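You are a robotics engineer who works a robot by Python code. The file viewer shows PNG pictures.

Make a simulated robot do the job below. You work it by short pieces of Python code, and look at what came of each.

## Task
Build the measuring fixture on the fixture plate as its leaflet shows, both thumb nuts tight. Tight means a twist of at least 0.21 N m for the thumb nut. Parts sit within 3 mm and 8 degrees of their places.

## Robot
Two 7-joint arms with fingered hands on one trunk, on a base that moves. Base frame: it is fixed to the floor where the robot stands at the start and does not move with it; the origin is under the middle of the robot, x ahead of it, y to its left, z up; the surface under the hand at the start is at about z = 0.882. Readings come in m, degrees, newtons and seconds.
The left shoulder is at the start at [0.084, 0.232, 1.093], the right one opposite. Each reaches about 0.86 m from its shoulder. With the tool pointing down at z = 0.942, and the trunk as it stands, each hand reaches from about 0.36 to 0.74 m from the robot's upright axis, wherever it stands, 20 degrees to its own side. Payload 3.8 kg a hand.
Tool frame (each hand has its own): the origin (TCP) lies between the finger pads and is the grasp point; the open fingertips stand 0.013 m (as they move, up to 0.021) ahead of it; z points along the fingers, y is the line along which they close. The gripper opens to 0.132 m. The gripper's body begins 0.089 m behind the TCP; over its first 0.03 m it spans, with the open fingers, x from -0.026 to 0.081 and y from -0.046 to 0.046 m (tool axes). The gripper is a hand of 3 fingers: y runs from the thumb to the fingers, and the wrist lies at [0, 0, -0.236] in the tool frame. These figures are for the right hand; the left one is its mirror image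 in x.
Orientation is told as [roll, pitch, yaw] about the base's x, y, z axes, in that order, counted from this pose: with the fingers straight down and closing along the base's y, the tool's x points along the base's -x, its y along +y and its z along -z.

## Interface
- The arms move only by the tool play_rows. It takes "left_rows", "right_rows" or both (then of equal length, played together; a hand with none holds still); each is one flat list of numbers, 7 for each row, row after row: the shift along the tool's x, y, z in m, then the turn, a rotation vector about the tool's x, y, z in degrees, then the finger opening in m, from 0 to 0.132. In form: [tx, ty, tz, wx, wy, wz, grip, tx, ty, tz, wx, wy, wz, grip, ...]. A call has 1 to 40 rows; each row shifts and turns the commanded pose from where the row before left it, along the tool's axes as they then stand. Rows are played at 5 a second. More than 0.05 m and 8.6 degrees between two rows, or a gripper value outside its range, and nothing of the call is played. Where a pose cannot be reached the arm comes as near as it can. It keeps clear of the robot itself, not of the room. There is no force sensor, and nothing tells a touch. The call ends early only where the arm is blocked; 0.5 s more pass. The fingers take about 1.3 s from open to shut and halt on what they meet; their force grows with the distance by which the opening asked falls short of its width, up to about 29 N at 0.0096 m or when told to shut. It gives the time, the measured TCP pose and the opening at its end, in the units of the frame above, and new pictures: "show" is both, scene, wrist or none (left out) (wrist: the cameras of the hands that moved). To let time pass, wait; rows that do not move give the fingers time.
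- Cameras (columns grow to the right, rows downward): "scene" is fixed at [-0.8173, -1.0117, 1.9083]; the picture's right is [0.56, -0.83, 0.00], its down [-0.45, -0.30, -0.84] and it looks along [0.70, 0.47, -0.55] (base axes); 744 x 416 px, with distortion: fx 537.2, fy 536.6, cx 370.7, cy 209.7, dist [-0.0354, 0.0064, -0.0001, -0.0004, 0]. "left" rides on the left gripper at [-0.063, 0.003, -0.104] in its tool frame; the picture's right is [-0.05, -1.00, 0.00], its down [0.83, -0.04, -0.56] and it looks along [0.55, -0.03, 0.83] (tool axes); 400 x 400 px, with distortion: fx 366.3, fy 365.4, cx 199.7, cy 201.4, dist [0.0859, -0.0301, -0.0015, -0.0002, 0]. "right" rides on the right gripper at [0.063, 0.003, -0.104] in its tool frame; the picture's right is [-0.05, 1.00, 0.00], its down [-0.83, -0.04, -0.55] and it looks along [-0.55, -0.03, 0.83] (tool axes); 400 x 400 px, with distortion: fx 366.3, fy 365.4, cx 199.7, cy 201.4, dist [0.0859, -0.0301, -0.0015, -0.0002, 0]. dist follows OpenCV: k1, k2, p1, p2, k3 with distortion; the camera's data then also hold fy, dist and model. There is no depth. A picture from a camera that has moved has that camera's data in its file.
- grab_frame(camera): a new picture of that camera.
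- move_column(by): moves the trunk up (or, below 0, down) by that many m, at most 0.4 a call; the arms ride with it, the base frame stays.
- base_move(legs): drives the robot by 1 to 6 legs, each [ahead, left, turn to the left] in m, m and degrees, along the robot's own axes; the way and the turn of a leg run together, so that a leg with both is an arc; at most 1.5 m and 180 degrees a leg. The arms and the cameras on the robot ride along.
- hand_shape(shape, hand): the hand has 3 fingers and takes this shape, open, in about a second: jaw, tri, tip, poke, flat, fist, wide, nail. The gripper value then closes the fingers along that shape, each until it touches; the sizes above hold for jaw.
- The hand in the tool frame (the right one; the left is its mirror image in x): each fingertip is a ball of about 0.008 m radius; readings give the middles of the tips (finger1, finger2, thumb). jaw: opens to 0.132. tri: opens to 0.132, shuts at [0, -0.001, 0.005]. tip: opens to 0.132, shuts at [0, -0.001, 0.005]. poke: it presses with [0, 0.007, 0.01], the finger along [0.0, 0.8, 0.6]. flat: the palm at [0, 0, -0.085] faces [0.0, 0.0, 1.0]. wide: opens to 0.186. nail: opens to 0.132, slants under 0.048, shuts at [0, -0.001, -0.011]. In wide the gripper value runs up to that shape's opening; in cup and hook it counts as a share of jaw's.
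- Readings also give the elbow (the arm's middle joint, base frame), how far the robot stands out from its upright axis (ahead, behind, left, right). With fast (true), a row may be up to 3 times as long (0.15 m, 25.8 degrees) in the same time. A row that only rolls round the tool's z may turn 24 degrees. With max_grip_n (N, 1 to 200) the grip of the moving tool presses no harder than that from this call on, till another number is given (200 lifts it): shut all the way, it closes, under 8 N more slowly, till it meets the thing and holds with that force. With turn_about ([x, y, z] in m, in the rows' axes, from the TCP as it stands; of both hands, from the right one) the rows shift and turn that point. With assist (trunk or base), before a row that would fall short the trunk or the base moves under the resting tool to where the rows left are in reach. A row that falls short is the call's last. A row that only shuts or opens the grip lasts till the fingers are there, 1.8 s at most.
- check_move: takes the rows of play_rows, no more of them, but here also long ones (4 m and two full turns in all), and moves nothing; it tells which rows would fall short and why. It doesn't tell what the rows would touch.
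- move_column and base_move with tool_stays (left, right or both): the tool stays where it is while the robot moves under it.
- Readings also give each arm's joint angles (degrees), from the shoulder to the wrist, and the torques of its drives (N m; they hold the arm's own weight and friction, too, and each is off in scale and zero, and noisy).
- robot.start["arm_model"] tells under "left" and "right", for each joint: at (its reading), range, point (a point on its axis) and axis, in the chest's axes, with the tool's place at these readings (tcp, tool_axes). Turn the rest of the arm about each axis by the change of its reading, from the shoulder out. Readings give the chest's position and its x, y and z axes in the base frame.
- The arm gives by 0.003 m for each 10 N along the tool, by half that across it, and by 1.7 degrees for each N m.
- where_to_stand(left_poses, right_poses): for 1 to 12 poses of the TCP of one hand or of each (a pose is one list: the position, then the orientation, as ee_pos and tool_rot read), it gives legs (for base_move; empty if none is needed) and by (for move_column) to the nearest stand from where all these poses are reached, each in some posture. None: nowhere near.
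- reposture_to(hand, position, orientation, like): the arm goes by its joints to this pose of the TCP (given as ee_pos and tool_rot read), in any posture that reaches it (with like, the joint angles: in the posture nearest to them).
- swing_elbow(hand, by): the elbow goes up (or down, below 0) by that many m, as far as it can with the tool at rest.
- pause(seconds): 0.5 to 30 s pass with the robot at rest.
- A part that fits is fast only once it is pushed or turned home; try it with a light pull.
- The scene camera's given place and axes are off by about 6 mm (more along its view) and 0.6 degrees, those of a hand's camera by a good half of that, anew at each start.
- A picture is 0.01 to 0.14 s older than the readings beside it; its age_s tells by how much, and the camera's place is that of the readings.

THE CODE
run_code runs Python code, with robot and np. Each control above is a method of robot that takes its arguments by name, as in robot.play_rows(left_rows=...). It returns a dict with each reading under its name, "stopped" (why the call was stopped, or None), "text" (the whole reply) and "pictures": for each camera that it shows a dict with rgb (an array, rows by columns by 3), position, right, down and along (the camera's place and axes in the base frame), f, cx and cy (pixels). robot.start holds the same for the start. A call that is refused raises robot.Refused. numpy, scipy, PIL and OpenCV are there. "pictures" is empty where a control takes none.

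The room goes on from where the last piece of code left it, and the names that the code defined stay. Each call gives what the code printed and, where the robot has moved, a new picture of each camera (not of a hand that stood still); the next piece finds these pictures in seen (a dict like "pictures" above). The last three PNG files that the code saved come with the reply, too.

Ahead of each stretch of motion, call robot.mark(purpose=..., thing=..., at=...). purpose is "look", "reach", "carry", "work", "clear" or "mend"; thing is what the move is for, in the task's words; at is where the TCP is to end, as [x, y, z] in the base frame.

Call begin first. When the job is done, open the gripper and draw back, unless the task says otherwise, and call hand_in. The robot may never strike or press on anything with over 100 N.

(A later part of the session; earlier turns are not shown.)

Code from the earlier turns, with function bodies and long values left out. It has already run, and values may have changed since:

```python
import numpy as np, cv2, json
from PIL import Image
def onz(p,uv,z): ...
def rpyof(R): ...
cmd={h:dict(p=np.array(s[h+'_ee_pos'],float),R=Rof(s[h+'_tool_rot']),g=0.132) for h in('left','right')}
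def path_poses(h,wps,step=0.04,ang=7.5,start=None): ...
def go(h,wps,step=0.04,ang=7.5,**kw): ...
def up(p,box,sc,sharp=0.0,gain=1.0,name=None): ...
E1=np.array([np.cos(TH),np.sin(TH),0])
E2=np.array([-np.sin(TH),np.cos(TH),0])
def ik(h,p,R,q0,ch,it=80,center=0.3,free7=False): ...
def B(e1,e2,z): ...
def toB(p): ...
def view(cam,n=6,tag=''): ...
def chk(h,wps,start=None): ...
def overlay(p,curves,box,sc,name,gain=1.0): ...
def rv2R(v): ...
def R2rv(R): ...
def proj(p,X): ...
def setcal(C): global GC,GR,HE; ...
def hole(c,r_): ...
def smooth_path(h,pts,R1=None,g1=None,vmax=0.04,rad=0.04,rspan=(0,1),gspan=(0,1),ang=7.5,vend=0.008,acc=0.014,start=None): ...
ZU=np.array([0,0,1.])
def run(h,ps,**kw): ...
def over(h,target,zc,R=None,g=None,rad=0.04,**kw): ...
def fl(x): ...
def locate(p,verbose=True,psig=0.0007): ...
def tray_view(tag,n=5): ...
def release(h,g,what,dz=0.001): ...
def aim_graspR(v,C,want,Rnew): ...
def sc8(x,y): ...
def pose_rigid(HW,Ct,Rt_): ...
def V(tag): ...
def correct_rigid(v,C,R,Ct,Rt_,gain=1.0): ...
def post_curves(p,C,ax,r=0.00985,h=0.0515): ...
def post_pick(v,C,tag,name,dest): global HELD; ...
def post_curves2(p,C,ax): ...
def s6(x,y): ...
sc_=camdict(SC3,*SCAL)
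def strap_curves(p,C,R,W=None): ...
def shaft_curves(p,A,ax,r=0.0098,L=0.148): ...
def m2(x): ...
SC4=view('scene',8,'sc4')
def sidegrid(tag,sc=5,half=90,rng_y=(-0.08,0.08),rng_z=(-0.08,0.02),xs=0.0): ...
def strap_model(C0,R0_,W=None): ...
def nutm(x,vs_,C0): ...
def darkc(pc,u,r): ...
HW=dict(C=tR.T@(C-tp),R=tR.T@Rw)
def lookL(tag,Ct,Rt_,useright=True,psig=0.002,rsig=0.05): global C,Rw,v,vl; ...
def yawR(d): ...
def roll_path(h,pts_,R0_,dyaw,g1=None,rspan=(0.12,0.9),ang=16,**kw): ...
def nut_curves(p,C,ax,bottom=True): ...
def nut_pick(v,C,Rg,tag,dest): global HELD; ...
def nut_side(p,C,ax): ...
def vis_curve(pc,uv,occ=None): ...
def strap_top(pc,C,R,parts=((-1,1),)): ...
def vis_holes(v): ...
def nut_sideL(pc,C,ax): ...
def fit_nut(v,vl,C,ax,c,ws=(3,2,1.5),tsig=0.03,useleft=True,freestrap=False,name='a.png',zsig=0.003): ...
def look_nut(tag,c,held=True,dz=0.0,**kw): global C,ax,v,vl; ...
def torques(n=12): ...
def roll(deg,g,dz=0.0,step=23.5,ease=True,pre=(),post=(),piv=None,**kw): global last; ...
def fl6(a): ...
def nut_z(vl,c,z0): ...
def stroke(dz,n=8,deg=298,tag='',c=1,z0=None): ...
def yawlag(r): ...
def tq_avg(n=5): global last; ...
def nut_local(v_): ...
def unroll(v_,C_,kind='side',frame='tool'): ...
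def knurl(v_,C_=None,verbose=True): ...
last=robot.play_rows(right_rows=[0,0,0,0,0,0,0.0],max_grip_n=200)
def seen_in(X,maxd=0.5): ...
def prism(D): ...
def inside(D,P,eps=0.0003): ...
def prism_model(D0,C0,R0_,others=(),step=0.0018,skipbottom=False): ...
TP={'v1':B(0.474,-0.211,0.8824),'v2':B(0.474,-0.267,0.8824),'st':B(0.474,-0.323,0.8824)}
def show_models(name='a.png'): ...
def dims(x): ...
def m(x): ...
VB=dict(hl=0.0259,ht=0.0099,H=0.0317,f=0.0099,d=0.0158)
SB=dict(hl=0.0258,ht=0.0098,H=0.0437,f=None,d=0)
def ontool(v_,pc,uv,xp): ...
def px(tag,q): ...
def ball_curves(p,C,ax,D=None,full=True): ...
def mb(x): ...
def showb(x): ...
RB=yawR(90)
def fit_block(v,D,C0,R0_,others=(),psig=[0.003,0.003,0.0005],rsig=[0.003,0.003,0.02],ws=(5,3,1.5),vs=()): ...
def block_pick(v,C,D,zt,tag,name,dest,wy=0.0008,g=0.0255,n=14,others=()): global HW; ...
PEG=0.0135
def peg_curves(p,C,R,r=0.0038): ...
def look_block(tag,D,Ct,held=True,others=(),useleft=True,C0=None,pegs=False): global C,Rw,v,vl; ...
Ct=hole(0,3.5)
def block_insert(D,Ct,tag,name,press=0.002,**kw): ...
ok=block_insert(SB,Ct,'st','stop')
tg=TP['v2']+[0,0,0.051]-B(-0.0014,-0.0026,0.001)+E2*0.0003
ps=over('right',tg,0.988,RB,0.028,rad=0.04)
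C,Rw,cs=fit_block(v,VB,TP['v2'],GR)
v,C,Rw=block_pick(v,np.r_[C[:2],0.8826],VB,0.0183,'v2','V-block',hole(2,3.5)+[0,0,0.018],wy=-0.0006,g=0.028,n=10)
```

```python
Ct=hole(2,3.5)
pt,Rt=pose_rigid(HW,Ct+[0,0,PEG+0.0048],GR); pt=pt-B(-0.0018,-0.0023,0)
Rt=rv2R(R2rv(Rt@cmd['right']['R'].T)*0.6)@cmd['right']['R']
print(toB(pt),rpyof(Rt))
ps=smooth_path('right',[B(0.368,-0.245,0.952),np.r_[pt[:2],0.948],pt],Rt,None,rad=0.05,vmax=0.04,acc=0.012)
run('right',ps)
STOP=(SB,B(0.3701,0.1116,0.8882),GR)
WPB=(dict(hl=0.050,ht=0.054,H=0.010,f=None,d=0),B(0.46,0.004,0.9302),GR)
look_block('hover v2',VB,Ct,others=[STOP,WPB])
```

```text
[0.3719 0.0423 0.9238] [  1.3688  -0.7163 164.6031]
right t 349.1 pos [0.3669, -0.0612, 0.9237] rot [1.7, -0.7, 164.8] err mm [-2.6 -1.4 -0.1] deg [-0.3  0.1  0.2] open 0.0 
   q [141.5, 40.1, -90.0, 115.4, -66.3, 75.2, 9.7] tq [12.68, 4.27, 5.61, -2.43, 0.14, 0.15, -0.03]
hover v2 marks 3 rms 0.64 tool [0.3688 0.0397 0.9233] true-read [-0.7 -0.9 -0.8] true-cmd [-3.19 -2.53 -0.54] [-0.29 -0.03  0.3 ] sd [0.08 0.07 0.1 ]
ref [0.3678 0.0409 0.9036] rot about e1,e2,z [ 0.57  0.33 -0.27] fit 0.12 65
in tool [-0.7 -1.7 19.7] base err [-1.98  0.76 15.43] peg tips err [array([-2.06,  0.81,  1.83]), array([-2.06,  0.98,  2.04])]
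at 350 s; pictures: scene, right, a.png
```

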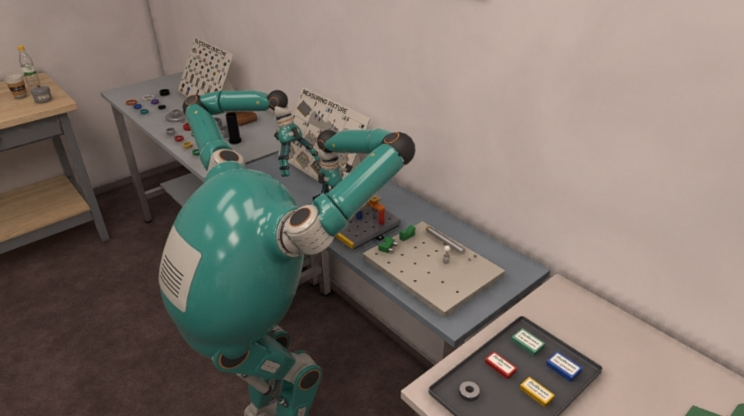

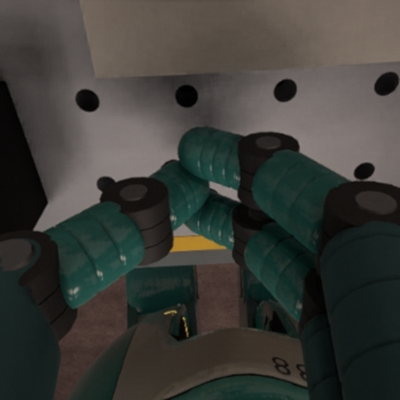

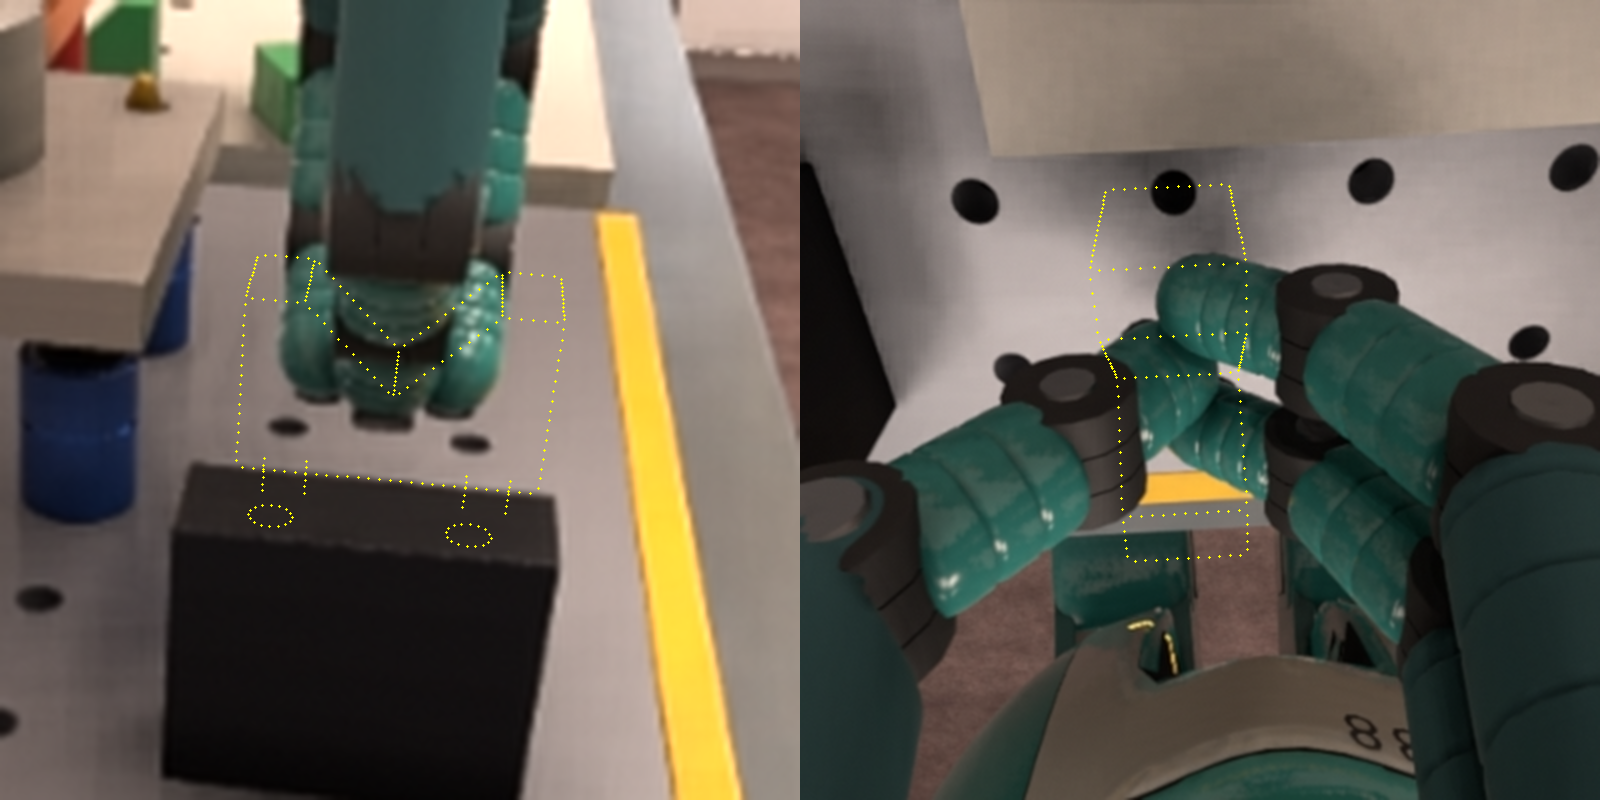

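```python
SC5=view('scene',16,'sc5')
a=up(SC5,(360,215,440,270),14,0.6,1.3)
vl=locate(view('left',16,'L dropped'),verbose=False); pc=vl['cal']; u=proj(pc,B(0.41,-0.21,0.89)).astype(int)
b=up(pc,(u[0]-35,u[1]-25,u[0]+35,u[1]+30),14,0.4,1.0)[::-1,::-1]
Image.fromarray(a).save('a.png'); Image.fromarray(b).save('b.png')
print(np.round([toB(p[0]) for p in ps],3)); print(sc_.keys() if isinstance(sc_,dict) else sc_)
```

```text
[[ 0.468 -0.263  0.925]
 [ 0.449 -0.26   0.93 ]
 [ 0.418 -0.254  0.938]
 [ 0.384 -0.239  0.948]
 [ 0.369 -0.203  0.951]
 [ 0.369 -0.163  0.951]
 [ 0.37  -0.123  0.95 ]
 [ 0.37  -0.083  0.95 ]
 [ 0.371 -0.043  0.949]
 [ 0.371 -0.004  0.949]
 [ 0.372  0.028  0.944]
 [ 0.372  0.042  0.932]
 [ 0.372  0.042  0.924]]
dict_keys(['position', 'right', 'down', 'along', 'f', 'cx', 'cy', 'fy', 'dist', 'model', 'age_s', 'rgb', 'avg'])
at 350 s; pictures: a.png, b.png
```

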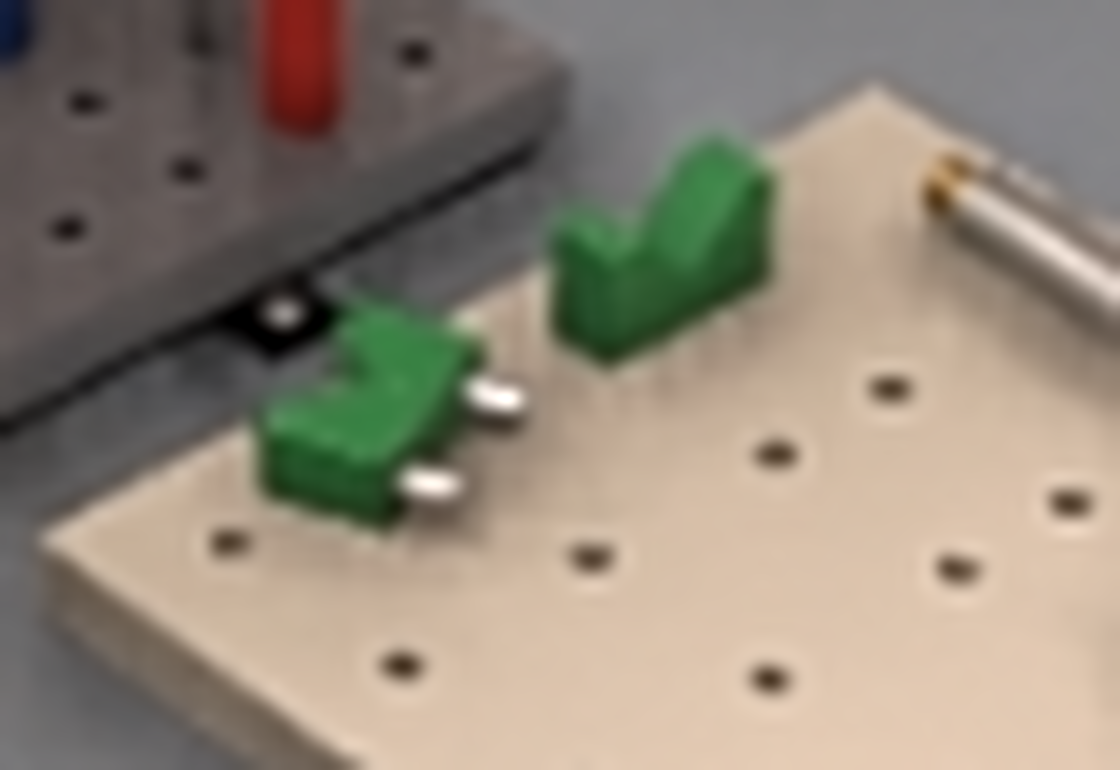

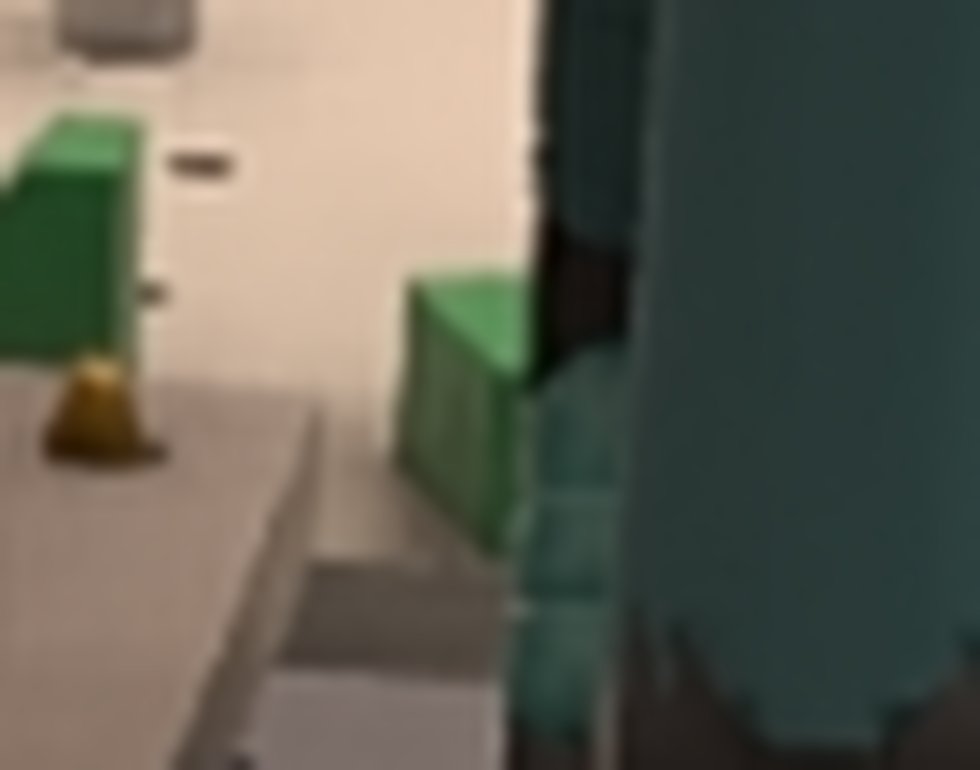

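```python
robot.mark(purpose='reach',thing='V-block',at=fl(TP['v1']+[0,0,0.017]-E1*0.006))
tg=TP['v1']+[0,0,0.051]-B(-0.0012,-0.003,0.0012)+E2*0.0003-E1*0.006
p0=cmd['right']['p']
ps=smooth_path('right',[B(0.368,0.02,0.972),B(0.385,-0.15,0.98),np.r_[tg[:2],0.972],tg],RB,0.029,rad=0.04,gspan=(0.05,0.6))
print(np.round([toB(p[0]) for p in ps],3))
run('right',ps)
v=tray_view('pre v1')
C,Rw,cs=fit_block(v,VB,TP['v1'],GR)
overlay(v['cal'],[c[1] for c in cs],(0,0,400,400),3,'a.png',1.3);
```

```text
[[ 0.371  0.039  0.93 ]
 [ 0.37   0.03   0.948]
 [ 0.37   0.004  0.969]
 [ 0.373 -0.032  0.974]
 [ 0.377 -0.068  0.976]
 [ 0.38  -0.105  0.978]
 [ 0.389 -0.14   0.979]
 [ 0.412 -0.168  0.977]
 [ 0.442 -0.189  0.974]
 [ 0.465 -0.205  0.959]
 [ 0.469 -0.208  0.94 ]
 [ 0.469 -0.208  0.932]]
right t 352.5 pos [0.3937, -0.3282, 0.9321] rot [0.1, -0.1, 164.6] err mm [-1.7 -1.5 -0.1] deg [-0.1  0.1  0.3] open 0.0292 
   q [131.1, 82.7, -91.9, 118.6, -71.6, 84.1, -28.7] tq [10.86, 1.38, 5.79, -1.68, -0.09, -0.01, 0.07]
pre v1 marks 1 rms 0.42 tool [ 0.4686 -0.2112  0.9331] true-read [-0.1 -1.5  0.7] true-cmd [-0.31 -3.45  0.86] [-0.24  0.08  0.35] sd [0.65 0.38 0.56]
   tips [[0.012, 0.0219, 0.0049], [-0.0123, 0.0227, 0.0048], [0.0006, -0.0243, 0.0043]]
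ref [ 0.4742 -0.2107  0.8824] rot about e1,e2,z [-0.07 -0.61  0.07] fit 0.23 171
in tool [ 5.6 -0.7 50.6]
at 353 s; pictures: scene, right, a.png
```

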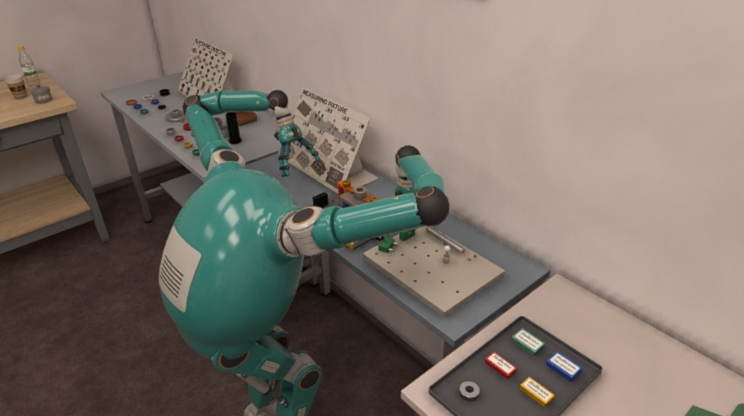

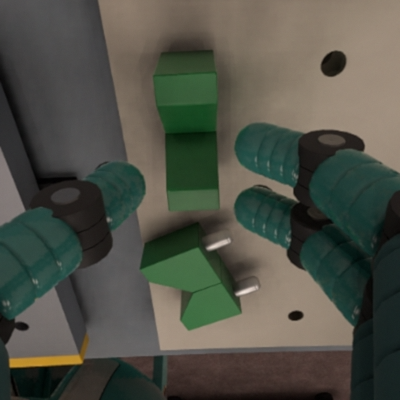

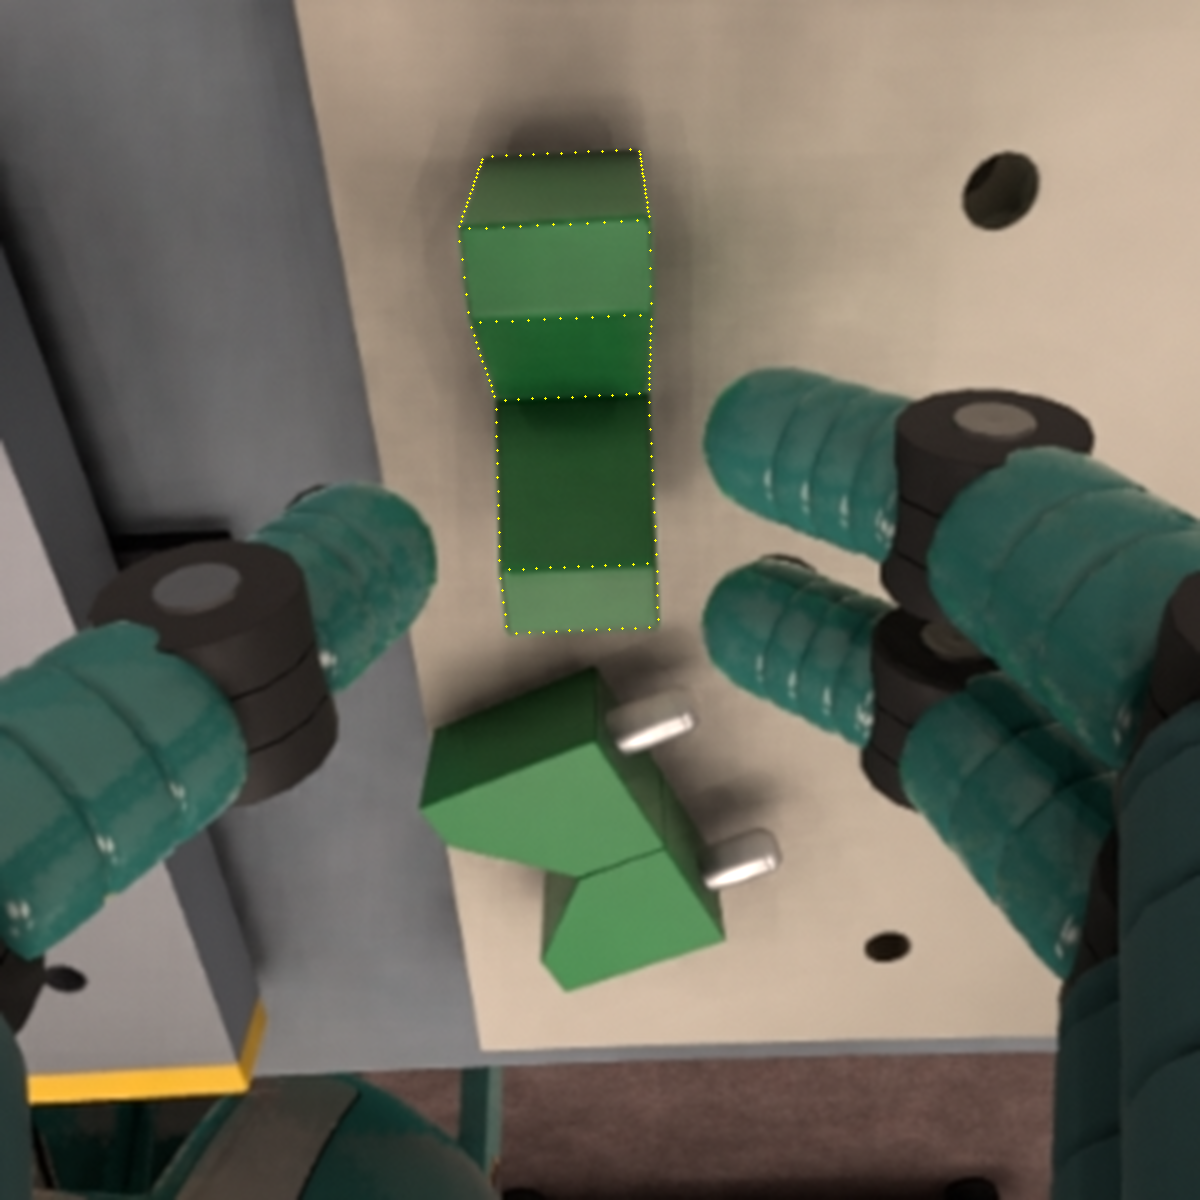

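```python
def vblock_pick(v,C,tag,dest,s=0.006,n=16,zt=0.0172):
    global HW
    Rg=RB@rv2R(np.radians([-0.8,0,0]))
    pg=aim_graspR(v,C+ZU*(zt-0.005),[s,-0.0006,0.005],Rg); g=0.029
    d=cmd['right']['p'][2]-pg[2]
    go('right',[(pg+[0,0,d*0.7],Rg,g,1),(pg+[0,0,d*0.4],Rg,g,1),(pg+[0,0,d*0.13],Rg,g,1),(pg,Rg,g,1),(None,None,0.0,1),(None,None,0.0,1)],max_grip_n=n)
    print('tips',last['right_fingertips'])
    robot.mark(purpose='carry',thing='V-block',at=fl(dest))
    p0=cmd['right']['p'].copy()
    go('right',[(p0+[0,0,0.006],None,None,1),(p0+[0,0,0.014],None,None,1),(p0+[0,0,0.024],None,None,1)])
    v=tray_view('lift '+tag); tp,tR=v['tool']
    C,R,cs=fit_block(v,VB,C+[0,0,0.024],GR,psig=[0.003,0.003,0.002],rsig=[0.05,0.05,0.05],ws=(6,3,1.5))
    HW=dict(C=tR.T@(C-tp),R=tR.T@R)
    Image.fromarray(np.concatenate([overlay(v['cal'],[c[1] for c in cs],(80,70,320,310),3.4,None,1.5),up(V('lift v2'),(80,70,320,310),3.4,0,1.5)],1)).save('a.png')
    return v,C,R
v,C,Rw=vblock_pick(v,C,'v1',hole(2,3.5)+[0,0,0.017]-E1*0.006)
```

```text
right t 354.9 pos [0.3944, -0.329, 0.898] rot [0.9, 0.1, 164.7] err mm [-0.6 -2.4 -0.8] deg [-0.1 -0.1  0.4] open 0.0155 
   q [127.5, 81.7, -93.1, 120.2, -75.7, 80.8, -26.9] tq [10.88, 1.41, 6.02, -1.76, 0.07, 0.09, 0.01]
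tips [[0.0121, 0.0165, 0.005], [-0.0119, 0.0164, 0.0056], [0.0004, -0.0159, 0.0043]]
right t 355.9 pos [0.3938, -0.3289, 0.9229] rot [0.9, 0.1, 164.7] err mm [-1.2 -2.3  0.1] deg [-0.1 -0.1  0.4] open 0.0153 
   q [129.7, 82.0, -92.4, 119.4, -73.2, 83.0, -27.6] tq [11.58, 1.89, 6.18, -2.27, 0.12, 0.12, -0.04]
lift v1 marks 1 rms 0.27 tool [ 0.4676 -0.2104  0.9241] true-read [-0.5  0.1  0.7] true-cmd [-0.9  -2.62  1.35] [-0.12 -0.02  0.3 ] sd [0.66 0.33 0.54]
   tips [[0.0122, 0.0145, 0.0044], [-0.0118, 0.0152, 0.0054], [0.0004, -0.0159, 0.0043]]
ref [ 0.474  -0.21    0.9074] rot about e1,e2,z [ 0.22 -0.17  0.03] fit 0.3 136
in tool [ 6.4 -0.6 16.7]
at 356 s; pictures: scene, right, a.png
```

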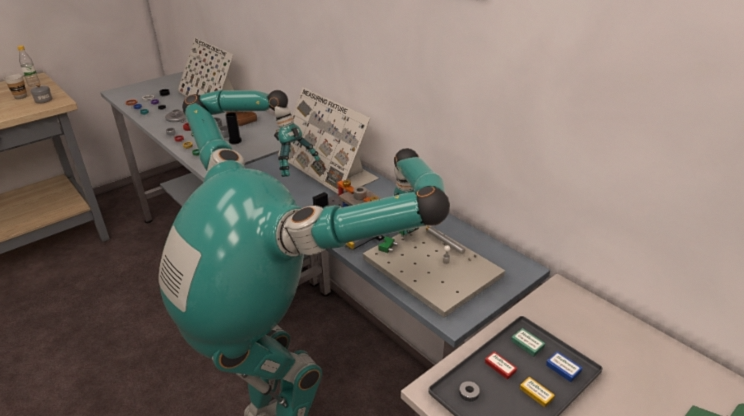

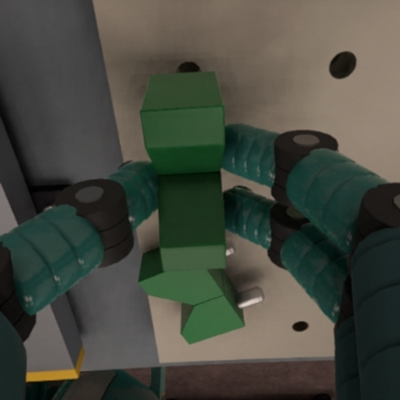

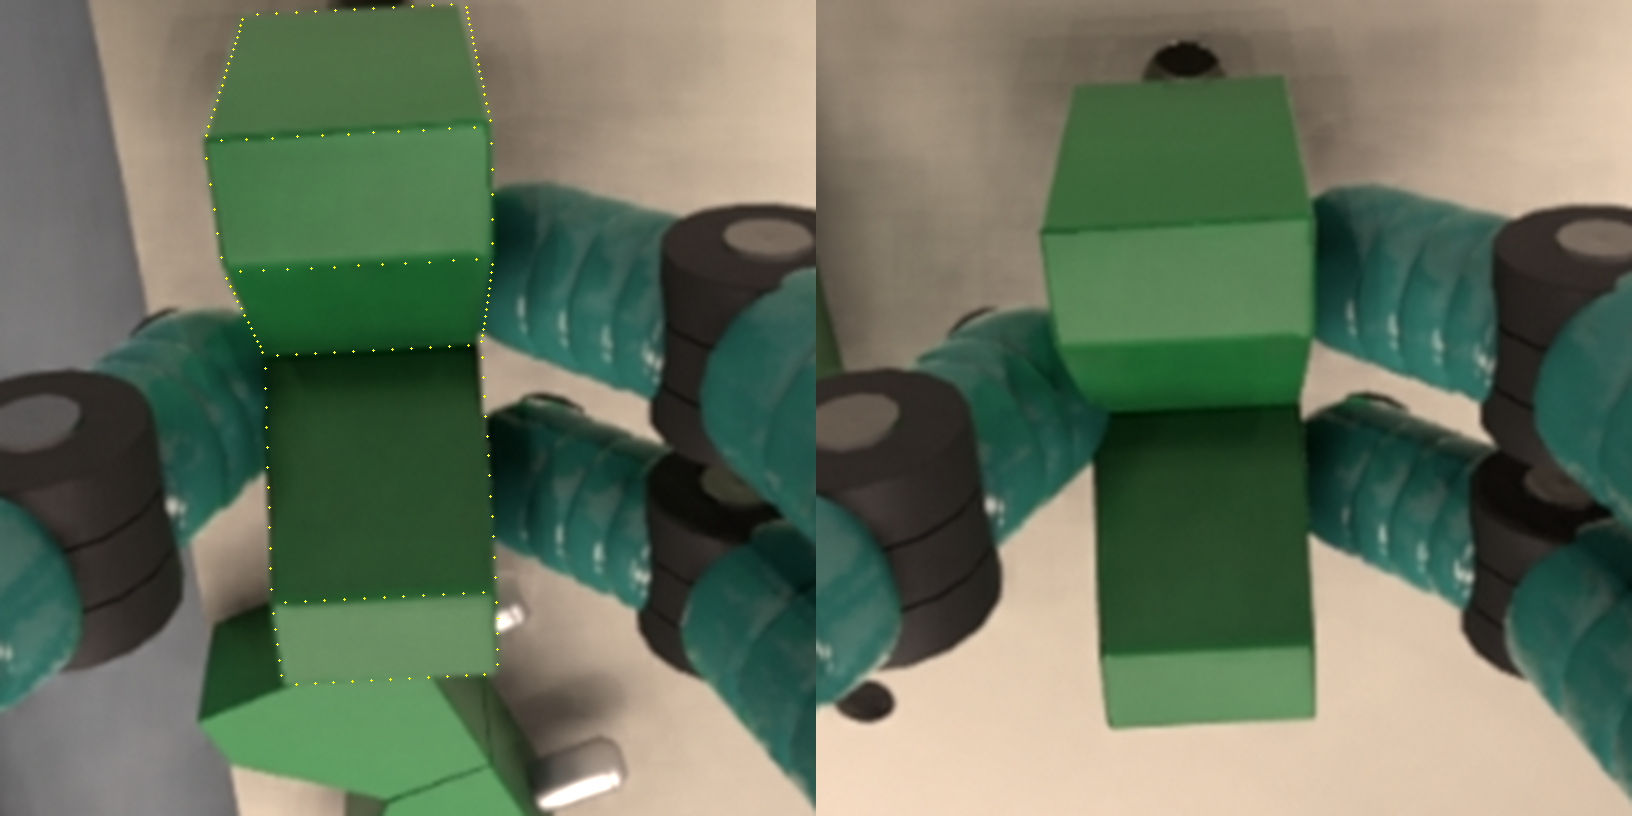

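```python
last=robot.pause(seconds=1.5)
v=tray_view('lift v1b'); tp,tR=v['tool']
C,Rw,cs=fit_block(v,VB,tp+tR@HW['C'],tR@HW['R'],psig=[0.003,0.003,0.002],rsig=[0.05,0.05,0.05],ws=(3,1.5))
a=V('lift v1')['avg']; b=v['avg']; a=a/a[80:260,150:220].mean(); b=b/b[80:260,150:220].mean()
Image.fromarray(cv2.resize(np.clip(128+(a-b)*300,0,255).astype(np.uint8),None,fx=2,fy=2)).save('a.png')
# the fallen block
pv=V('pre v1'); pc=pv['cal']
cor=[onz(pc,(np.array(q)+.5)/3-.5,0.9024) for q in [(595,741),(724,939),(566,991),(420,806)]]
print([toB(c) for c in cor])
ex=cor[0]-cor[1]+cor[3]-cor[2]; ex/=np.linalg.norm(ex); ez=np.cross(ZU,ex); ey=np.cross(ez,ex)
R0l=np.c_[ex,ey,ez]; C0l=(cor[0]+cor[1])/2-ZU*0.010; print(toB(ex),toB(ey),toB(ez),toB(C0l))
CLy,RLy,cs=fit_block(pv,VB,C0l,R0l,psig=[0.003,0.003,0.0003],rsig=[0.001,0.001,0.03],ws=(3,1.5))
print(toB(CLy),[toB(c) for c in RLy.T])
pg_=[proj(pc,np.array([CLy+RLy@np.array([s*0.018,0,-d]) for d in (0,0.0135,0.016)])) for s in(1,-1)]
overlay(pc,[c[1] for c in cs]+pg_,(120,200,280,350),6,'b.png',1.3);
```

```text
lift v1b marks 1 rms 0.25 tool [ 0.4677 -0.2106  0.924 ] true-read [-0.5  0.   0.7] true-cmd [-0.87 -2.83  1.24] [-0.13  0.03  0.31] sd [0.65 0.33 0.54]
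   tips [[0.0122, 0.0145, 0.0044], [-0.0118, 0.0152, 0.0054], [0.0004, -0.0159, 0.0043]]
ref [ 0.4741 -0.2103  0.9074] rot about e1,e2,z [ 0.18 -0.15  0.04] fit 0.29 133
in tool [ 6.4 -0.6 16.6]
[array([ 0.4189, -0.2109,  0.9024]), array([ 0.3721, -0.2314,  0.9024]), array([ 0.3594, -0.2026,  0.9024]), array([ 0.4068, -0.1822,  0.9024])]
[0.9173 0.3982 0.    ] [ 0.  0. -1.] [-0.3982  0.9173  0.    ] [ 0.3955 -0.2211  0.8924]
ref [ 0.395  -0.2212  0.8922] rot about e1,e2,z [-88.64 -18.58  18.45] fit 0.11 187
in tool [-73.6   9.4  41. ]
[ 0.395  -0.2212  0.8922] [array([0.9163, 0.4004, 0.0013]), array([ 0.0015, -0.0002, -1.    ]), array([-0.4004,  0.9163, -0.0008])]
at 357 s; pictures: scene, a.png, b.png
```

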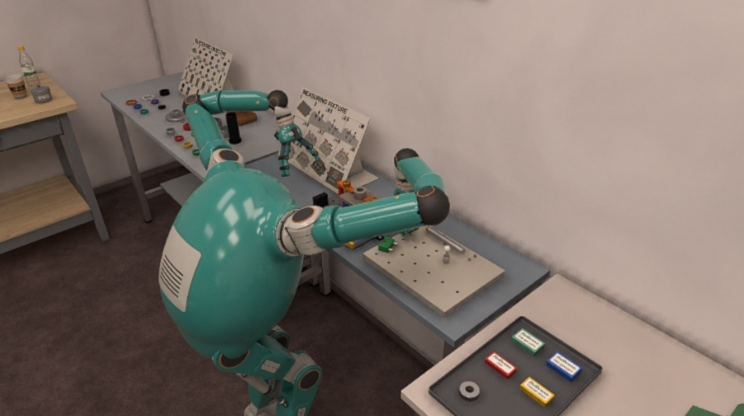

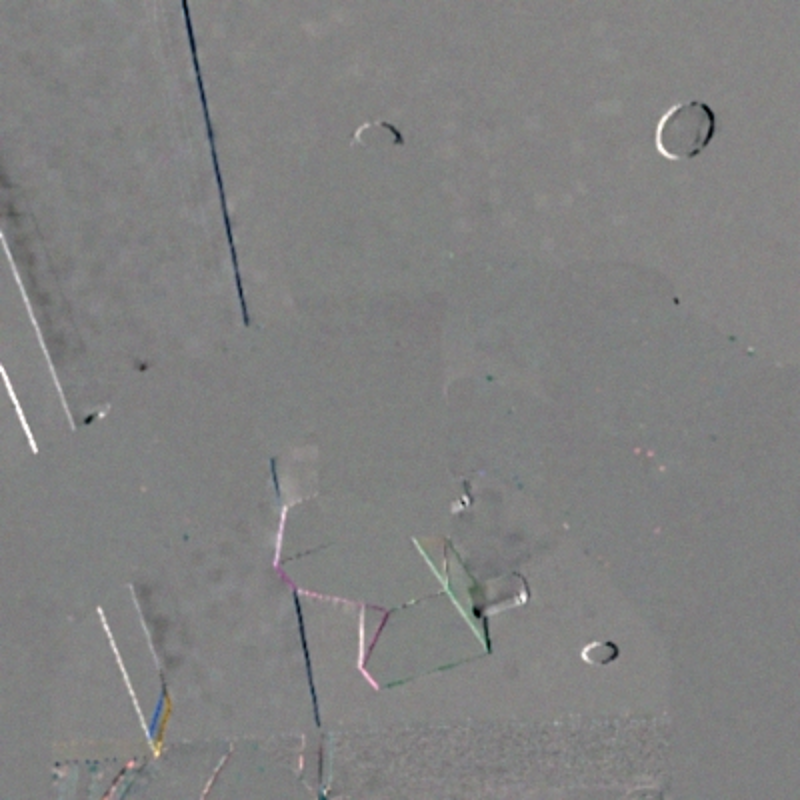

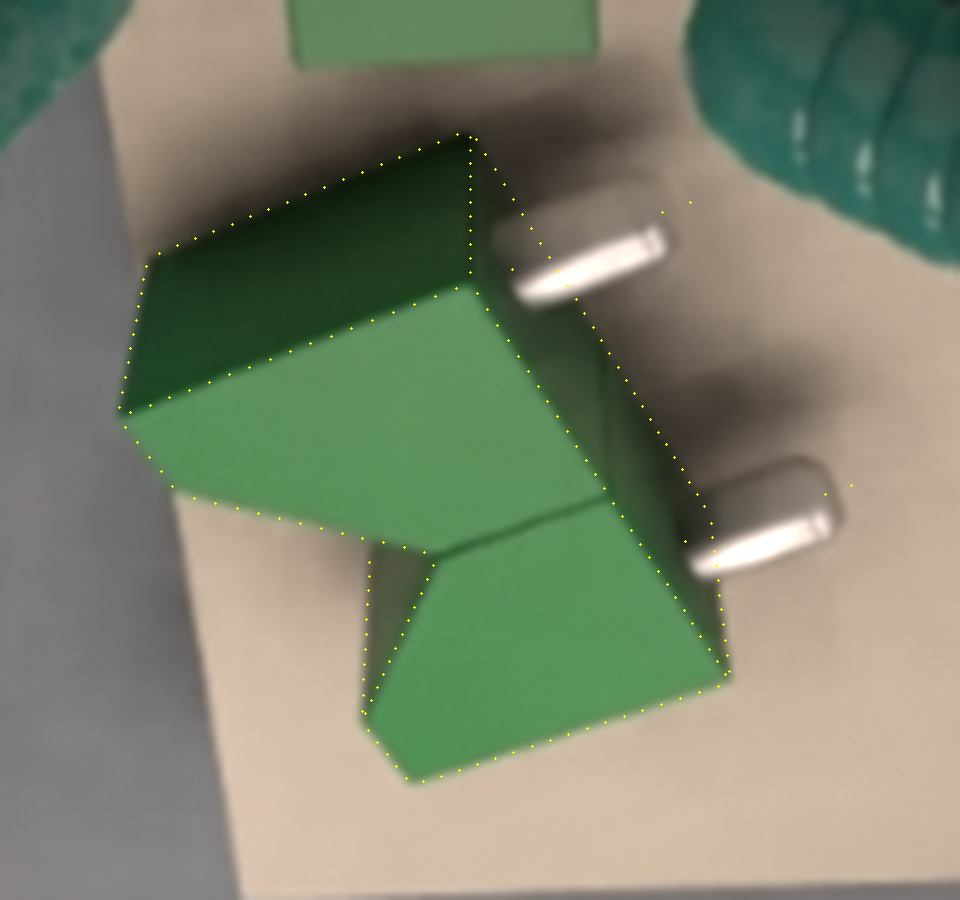

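```python
HW=dict(C=tR.T@(C-tp),R=tR.T@Rw)
Ct=hole(2,3.5)
pt,Rt=pose_rigid(HW,Ct+[0,0,PEG+0.0048],GR); pt=pt-B(-0.0026,-0.0025,-0.0003)
print(toB(pt),rpyof(Rt))
ps=smooth_path('right',[B(0.458,-0.204,0.952),B(0.365,-0.165,0.952),np.r_[pt[:2],0.945],pt],Rt,None,rad=0.05,vmax=0.028,acc=0.007,vend=0.006)
print(np.round([toB(p[0]) for p in ps],3))
run('right',ps)
if last['right_opening']>0.01: look_block('hover v1',VB,Ct,others=[STOP,WPB])
```

```text
[0.366  0.0423 0.9234] [  1.1034  -0.18   164.6004]
[[ 0.467 -0.207  0.928]
 [ 0.461 -0.205  0.938]
 [ 0.446 -0.199  0.947]
 [ 0.423 -0.189  0.952]
 [ 0.399 -0.178  0.952]
 [ 0.379 -0.161  0.952]
 [ 0.368 -0.138  0.951]
 [ 0.365 -0.112  0.95 ]
 [ 0.365 -0.086  0.949]
 [ 0.366 -0.06   0.948]
 [ 0.366 -0.033  0.948]
 [ 0.366 -0.007  0.947]
 [ 0.366  0.018  0.944]
 [ 0.366  0.036  0.939]
 [ 0.366  0.042  0.929]
 [ 0.366  0.042  0.923]]
right t 360.9 pos [0.3614, -0.0593, 0.9242] rot [1.2, -0.1, 164.6] err mm [-2.4 -1.2  0.8] deg [-0.1 -0.1 -0. ] open 0.0153 
   q [141.3, 40.4, -89.0, 117.1, -67.1, 75.3, 11.8] tq [13.01, 5.04, 5.8, -2.22, -0.08, -0.02, 0.07]
hover v1 marks 2 rms 0.06 tool [0.3632 0.0399 0.9237] true-read [-0.4 -0.6 -0.6] true-cmd [-2.77 -2.4   0.28] [-0.17 -0.09  0.  ] sd [0.08 0.08 0.11]
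ref [0.3696 0.0403 0.9072] rot about e1,e2,z [-0.05  1.05  0.03] fit 0.25 234
in tool [ 6.5 -0.8 16.5] base err [-0.11  0.23 19.03] peg tips err [array([-0.36,  0.23,  5.2 ]), array([-0.36,  0.21,  5.86])]
at 361 s; pictures: scene, right, a.png
```

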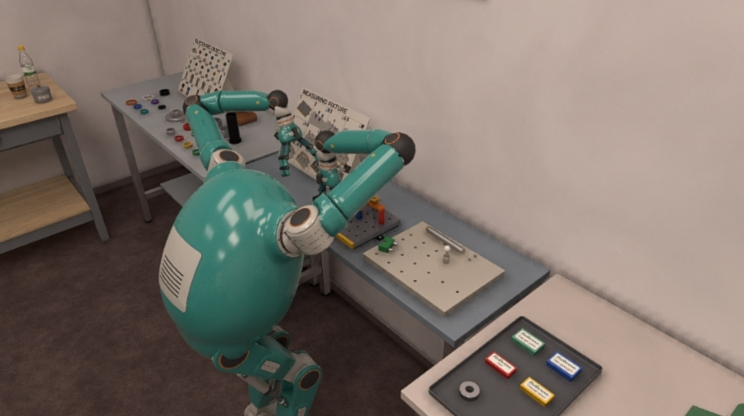

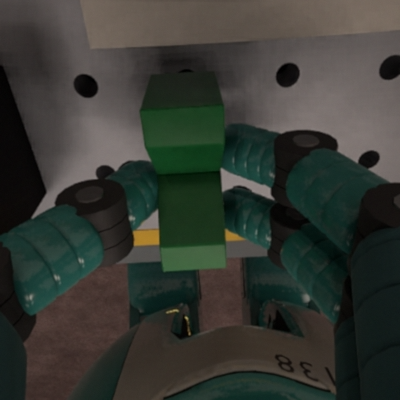

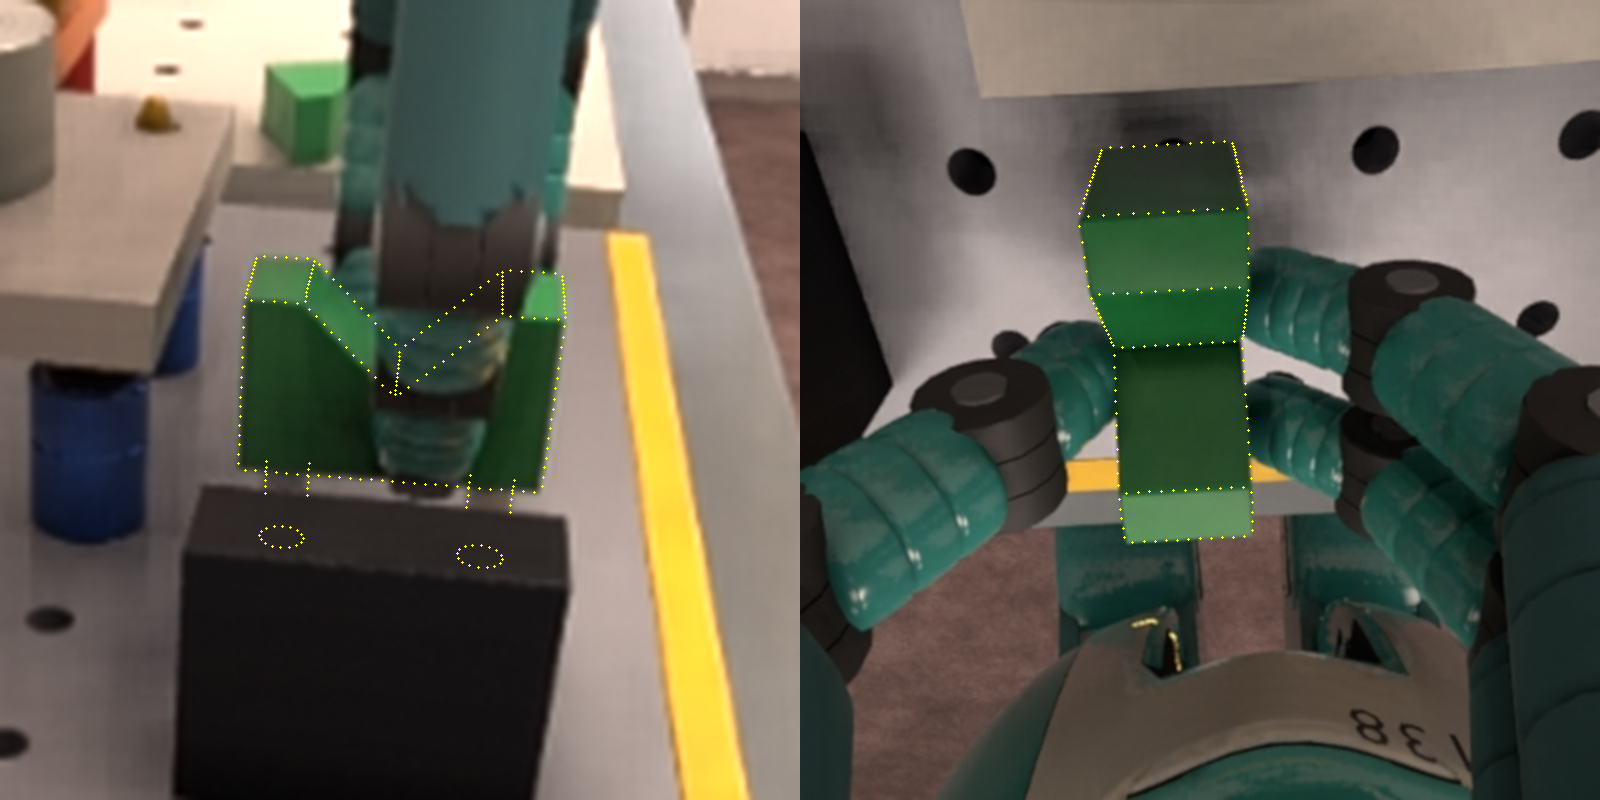

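```python
ok=block_insert(VB,Ct,'v1','V-block',press=0.0015,others=[STOP,WPB]); print(ok)
```

```text
right t 362.3 pos [0.3618, -0.0604, 0.9042] rot [1.1, 0.7, 164.6] err mm [-1.9 -2.1  1.4] deg [-0. -0.  0.] open 0.0152 
   q [139.8, 39.6, -90.4, 118.4, -70.4, 73.5, 13.5] tq [11.68, 3.85, 4.14, -2.41, -0.64, 0.08, 0.08]
seat v1 marks 2 rms 0.05 tool [0.3636 0.0393 0.9046] true-read [-1.4 -0.5  0.3] true-cmd [-2.29 -2.73  1.83] [-0.02  0.01  0.07] sd [0.05 0.05 0.09]
ref [0.37   0.04   0.8883] rot about e1,e2,z [0.01 0.31 0.45] fit 0.26 197
in tool [ 6.2 -0.9 16.4] base err [ 0.2  -0.14  0.11] peg tips err [array([  0.12,   0.01, -13.49]), array([  0.12,  -0.27, -13.3 ])]
True
at 362 s; pictures: scene, right, a.png
```

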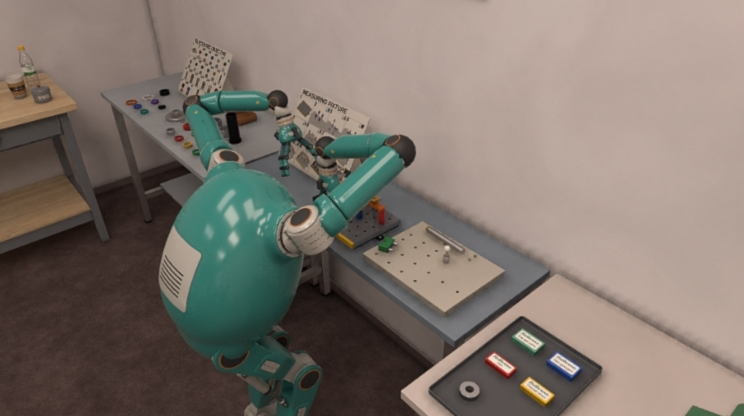

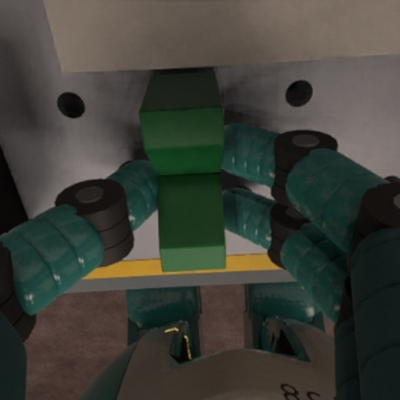

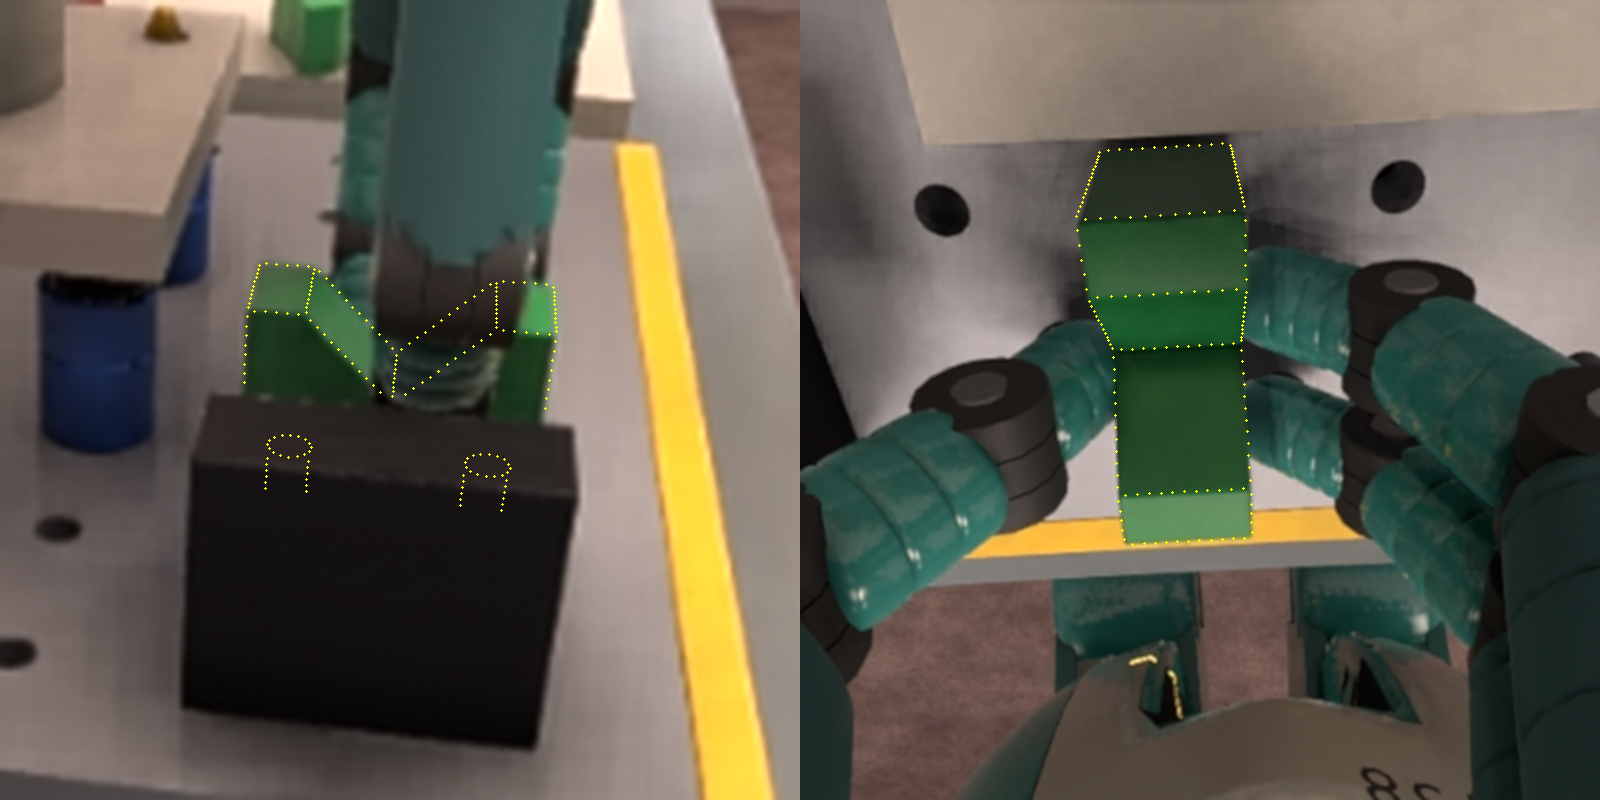

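```python
vv=V('seat r2'); tp,tR=vv['tool']; pc=dict(sc_); pc['avg']=SC4['avg']; pc['rgb']=SC4['rgb']
cs=[]
for d in np.arange(0,0.32,0.04):
    c_=tp-tR[:,2]*d; rt=np.array(pc['right']); rt=rt-tR[:,2]*(rt@tR[:,2]); rt/=np.linalg.norm(rt)
    cs.append(proj(pc,np.array([c_+rt*k for k in np.arange(-0.06,0.061,0.02)])))
u=proj(pc,tp-tR[:,2]*0.14).astype(int)
a=overlay(pc,cs,(u[0]-45,u[1]-55,u[0]+45,u[1]+55),9,None,1.3)
vv=V('L seat r2'); tp,tR=vv['tool']; cs=[]
for d in np.arange(0,0.32,0.04):
    c_=tp-tR[:,2]*d; rt=np.array(pc['right']); rt=rt-tR[:,2]*(rt@tR[:,2]); rt/=np.linalg.norm(rt)
    cs.append(proj(pc,np.array([c_+rt*k for k in np.arange(-0.06,0.061,0.02)])))
u=proj(pc,tp-tR[:,2]*0.14).astype(int)
b=overlay(pc,cs,(u[0]-45,u[1]-55,u[0]+45,u[1]+55),9,None,1.3)
Image.fromarray(np.concatenate([a,b],1)).save('a.png')
aL,uL=RLy[:,0].copy(),RLy[:,2].copy(); aL[2]=uL[2]=0; aL/=np.linalg.norm(aL); uL/=np.linalg.norm(uL)
def Rpick(tau): return np.c_[uL,aL,-ZU]@rv2R(np.radians([0,-tau,0]))
print(toB(Rpick(12)[:,2]),toB(Rpick(12)[:,0]))
ch=(np.array(last['chest position']),np.array(last['chest axes']).T)
for tau in (12,):
    Rp=Rpick(tau); Pp=CLy+uL*0.017+ZU*0.005-Rp[:,2]*0.005
    HWl=dict(C=Rp.T@(CLy-Pp),R=Rp.T@RLy)
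    Pf,Rf=pose_rigid(HWl,hole(6,3.5)+[0,0,0.007],GR); print('final',toB(Pf),'z',toB(Rf[:,2]),'x',toB(Rf[:,0]),'wrist',toB(Pf-Rf[:,2]*0.236))
    wps=[(cmd['right']['p']+[0,0,0.06],RB,0.03),(Pp+[0,0,0.04],Rp,0.062),(Pp,Rp,0.062),(Pp+[0,0,0.05],Rp,0.0),(Pf+[0,0,0.04],Rf,0),(Pf,Rf,0)]
    q=np.array(last['right_joint angles'],float); st=None
    for i in range(len(wps)):
        seg_=path_poses('right',[wps[i]],start=st); st=dict(p=wps[i][0],R=wps[i][1],g=wps[i][2])
        for p_,R_,g_ in seg_: q,e,mg,el=ik('right',p_,R_,q,ch,center=0.1)
        print(i,len(seg_),np.round(q),round(e*1000,1),round(mg),np.round(toB(el),3))
    print(chk('right',wps))
```

```text
[ 0.0832 -0.1905 -0.9781] [-0.3916  0.8963 -0.2079]
final [ 0.3698 -0.1138  0.9132] z [-0.0013  0.9783 -0.2072] x [-0.0003  0.2072  0.9783] wrist [ 0.3701 -0.3447  0.9621]
0 2 [139.  42. -80. 115. -66.  83.  12.] 0.0 29 [ 0.401 -0.254  1.223]
1 16 [ 136.   82.  -88.  138.  -74.   92. -121.] 0.0 6 [ 0.302 -0.449  1.208]
2 1 [ 131.   80.  -92.  140.  -81.   87. -118.] 0.0 4 [ 0.313 -0.447  1.193]
3 2 [ 137.   82.  -88.  137.  -72.   92. -121.] 0.0 7 [ 0.299 -0.449  1.212]
4 13 [ 75. 107. -70. 134.   9.  40. 152.] 0.0 10 [ 0.18  -0.532  1.138]
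5 1 [ 74. 102. -75. 132.   9.  39. 146.] 0.0 12 [ 0.195 -0.532  1.118]
every row is in reach
at 362 s; pictures: scene, a.png
```

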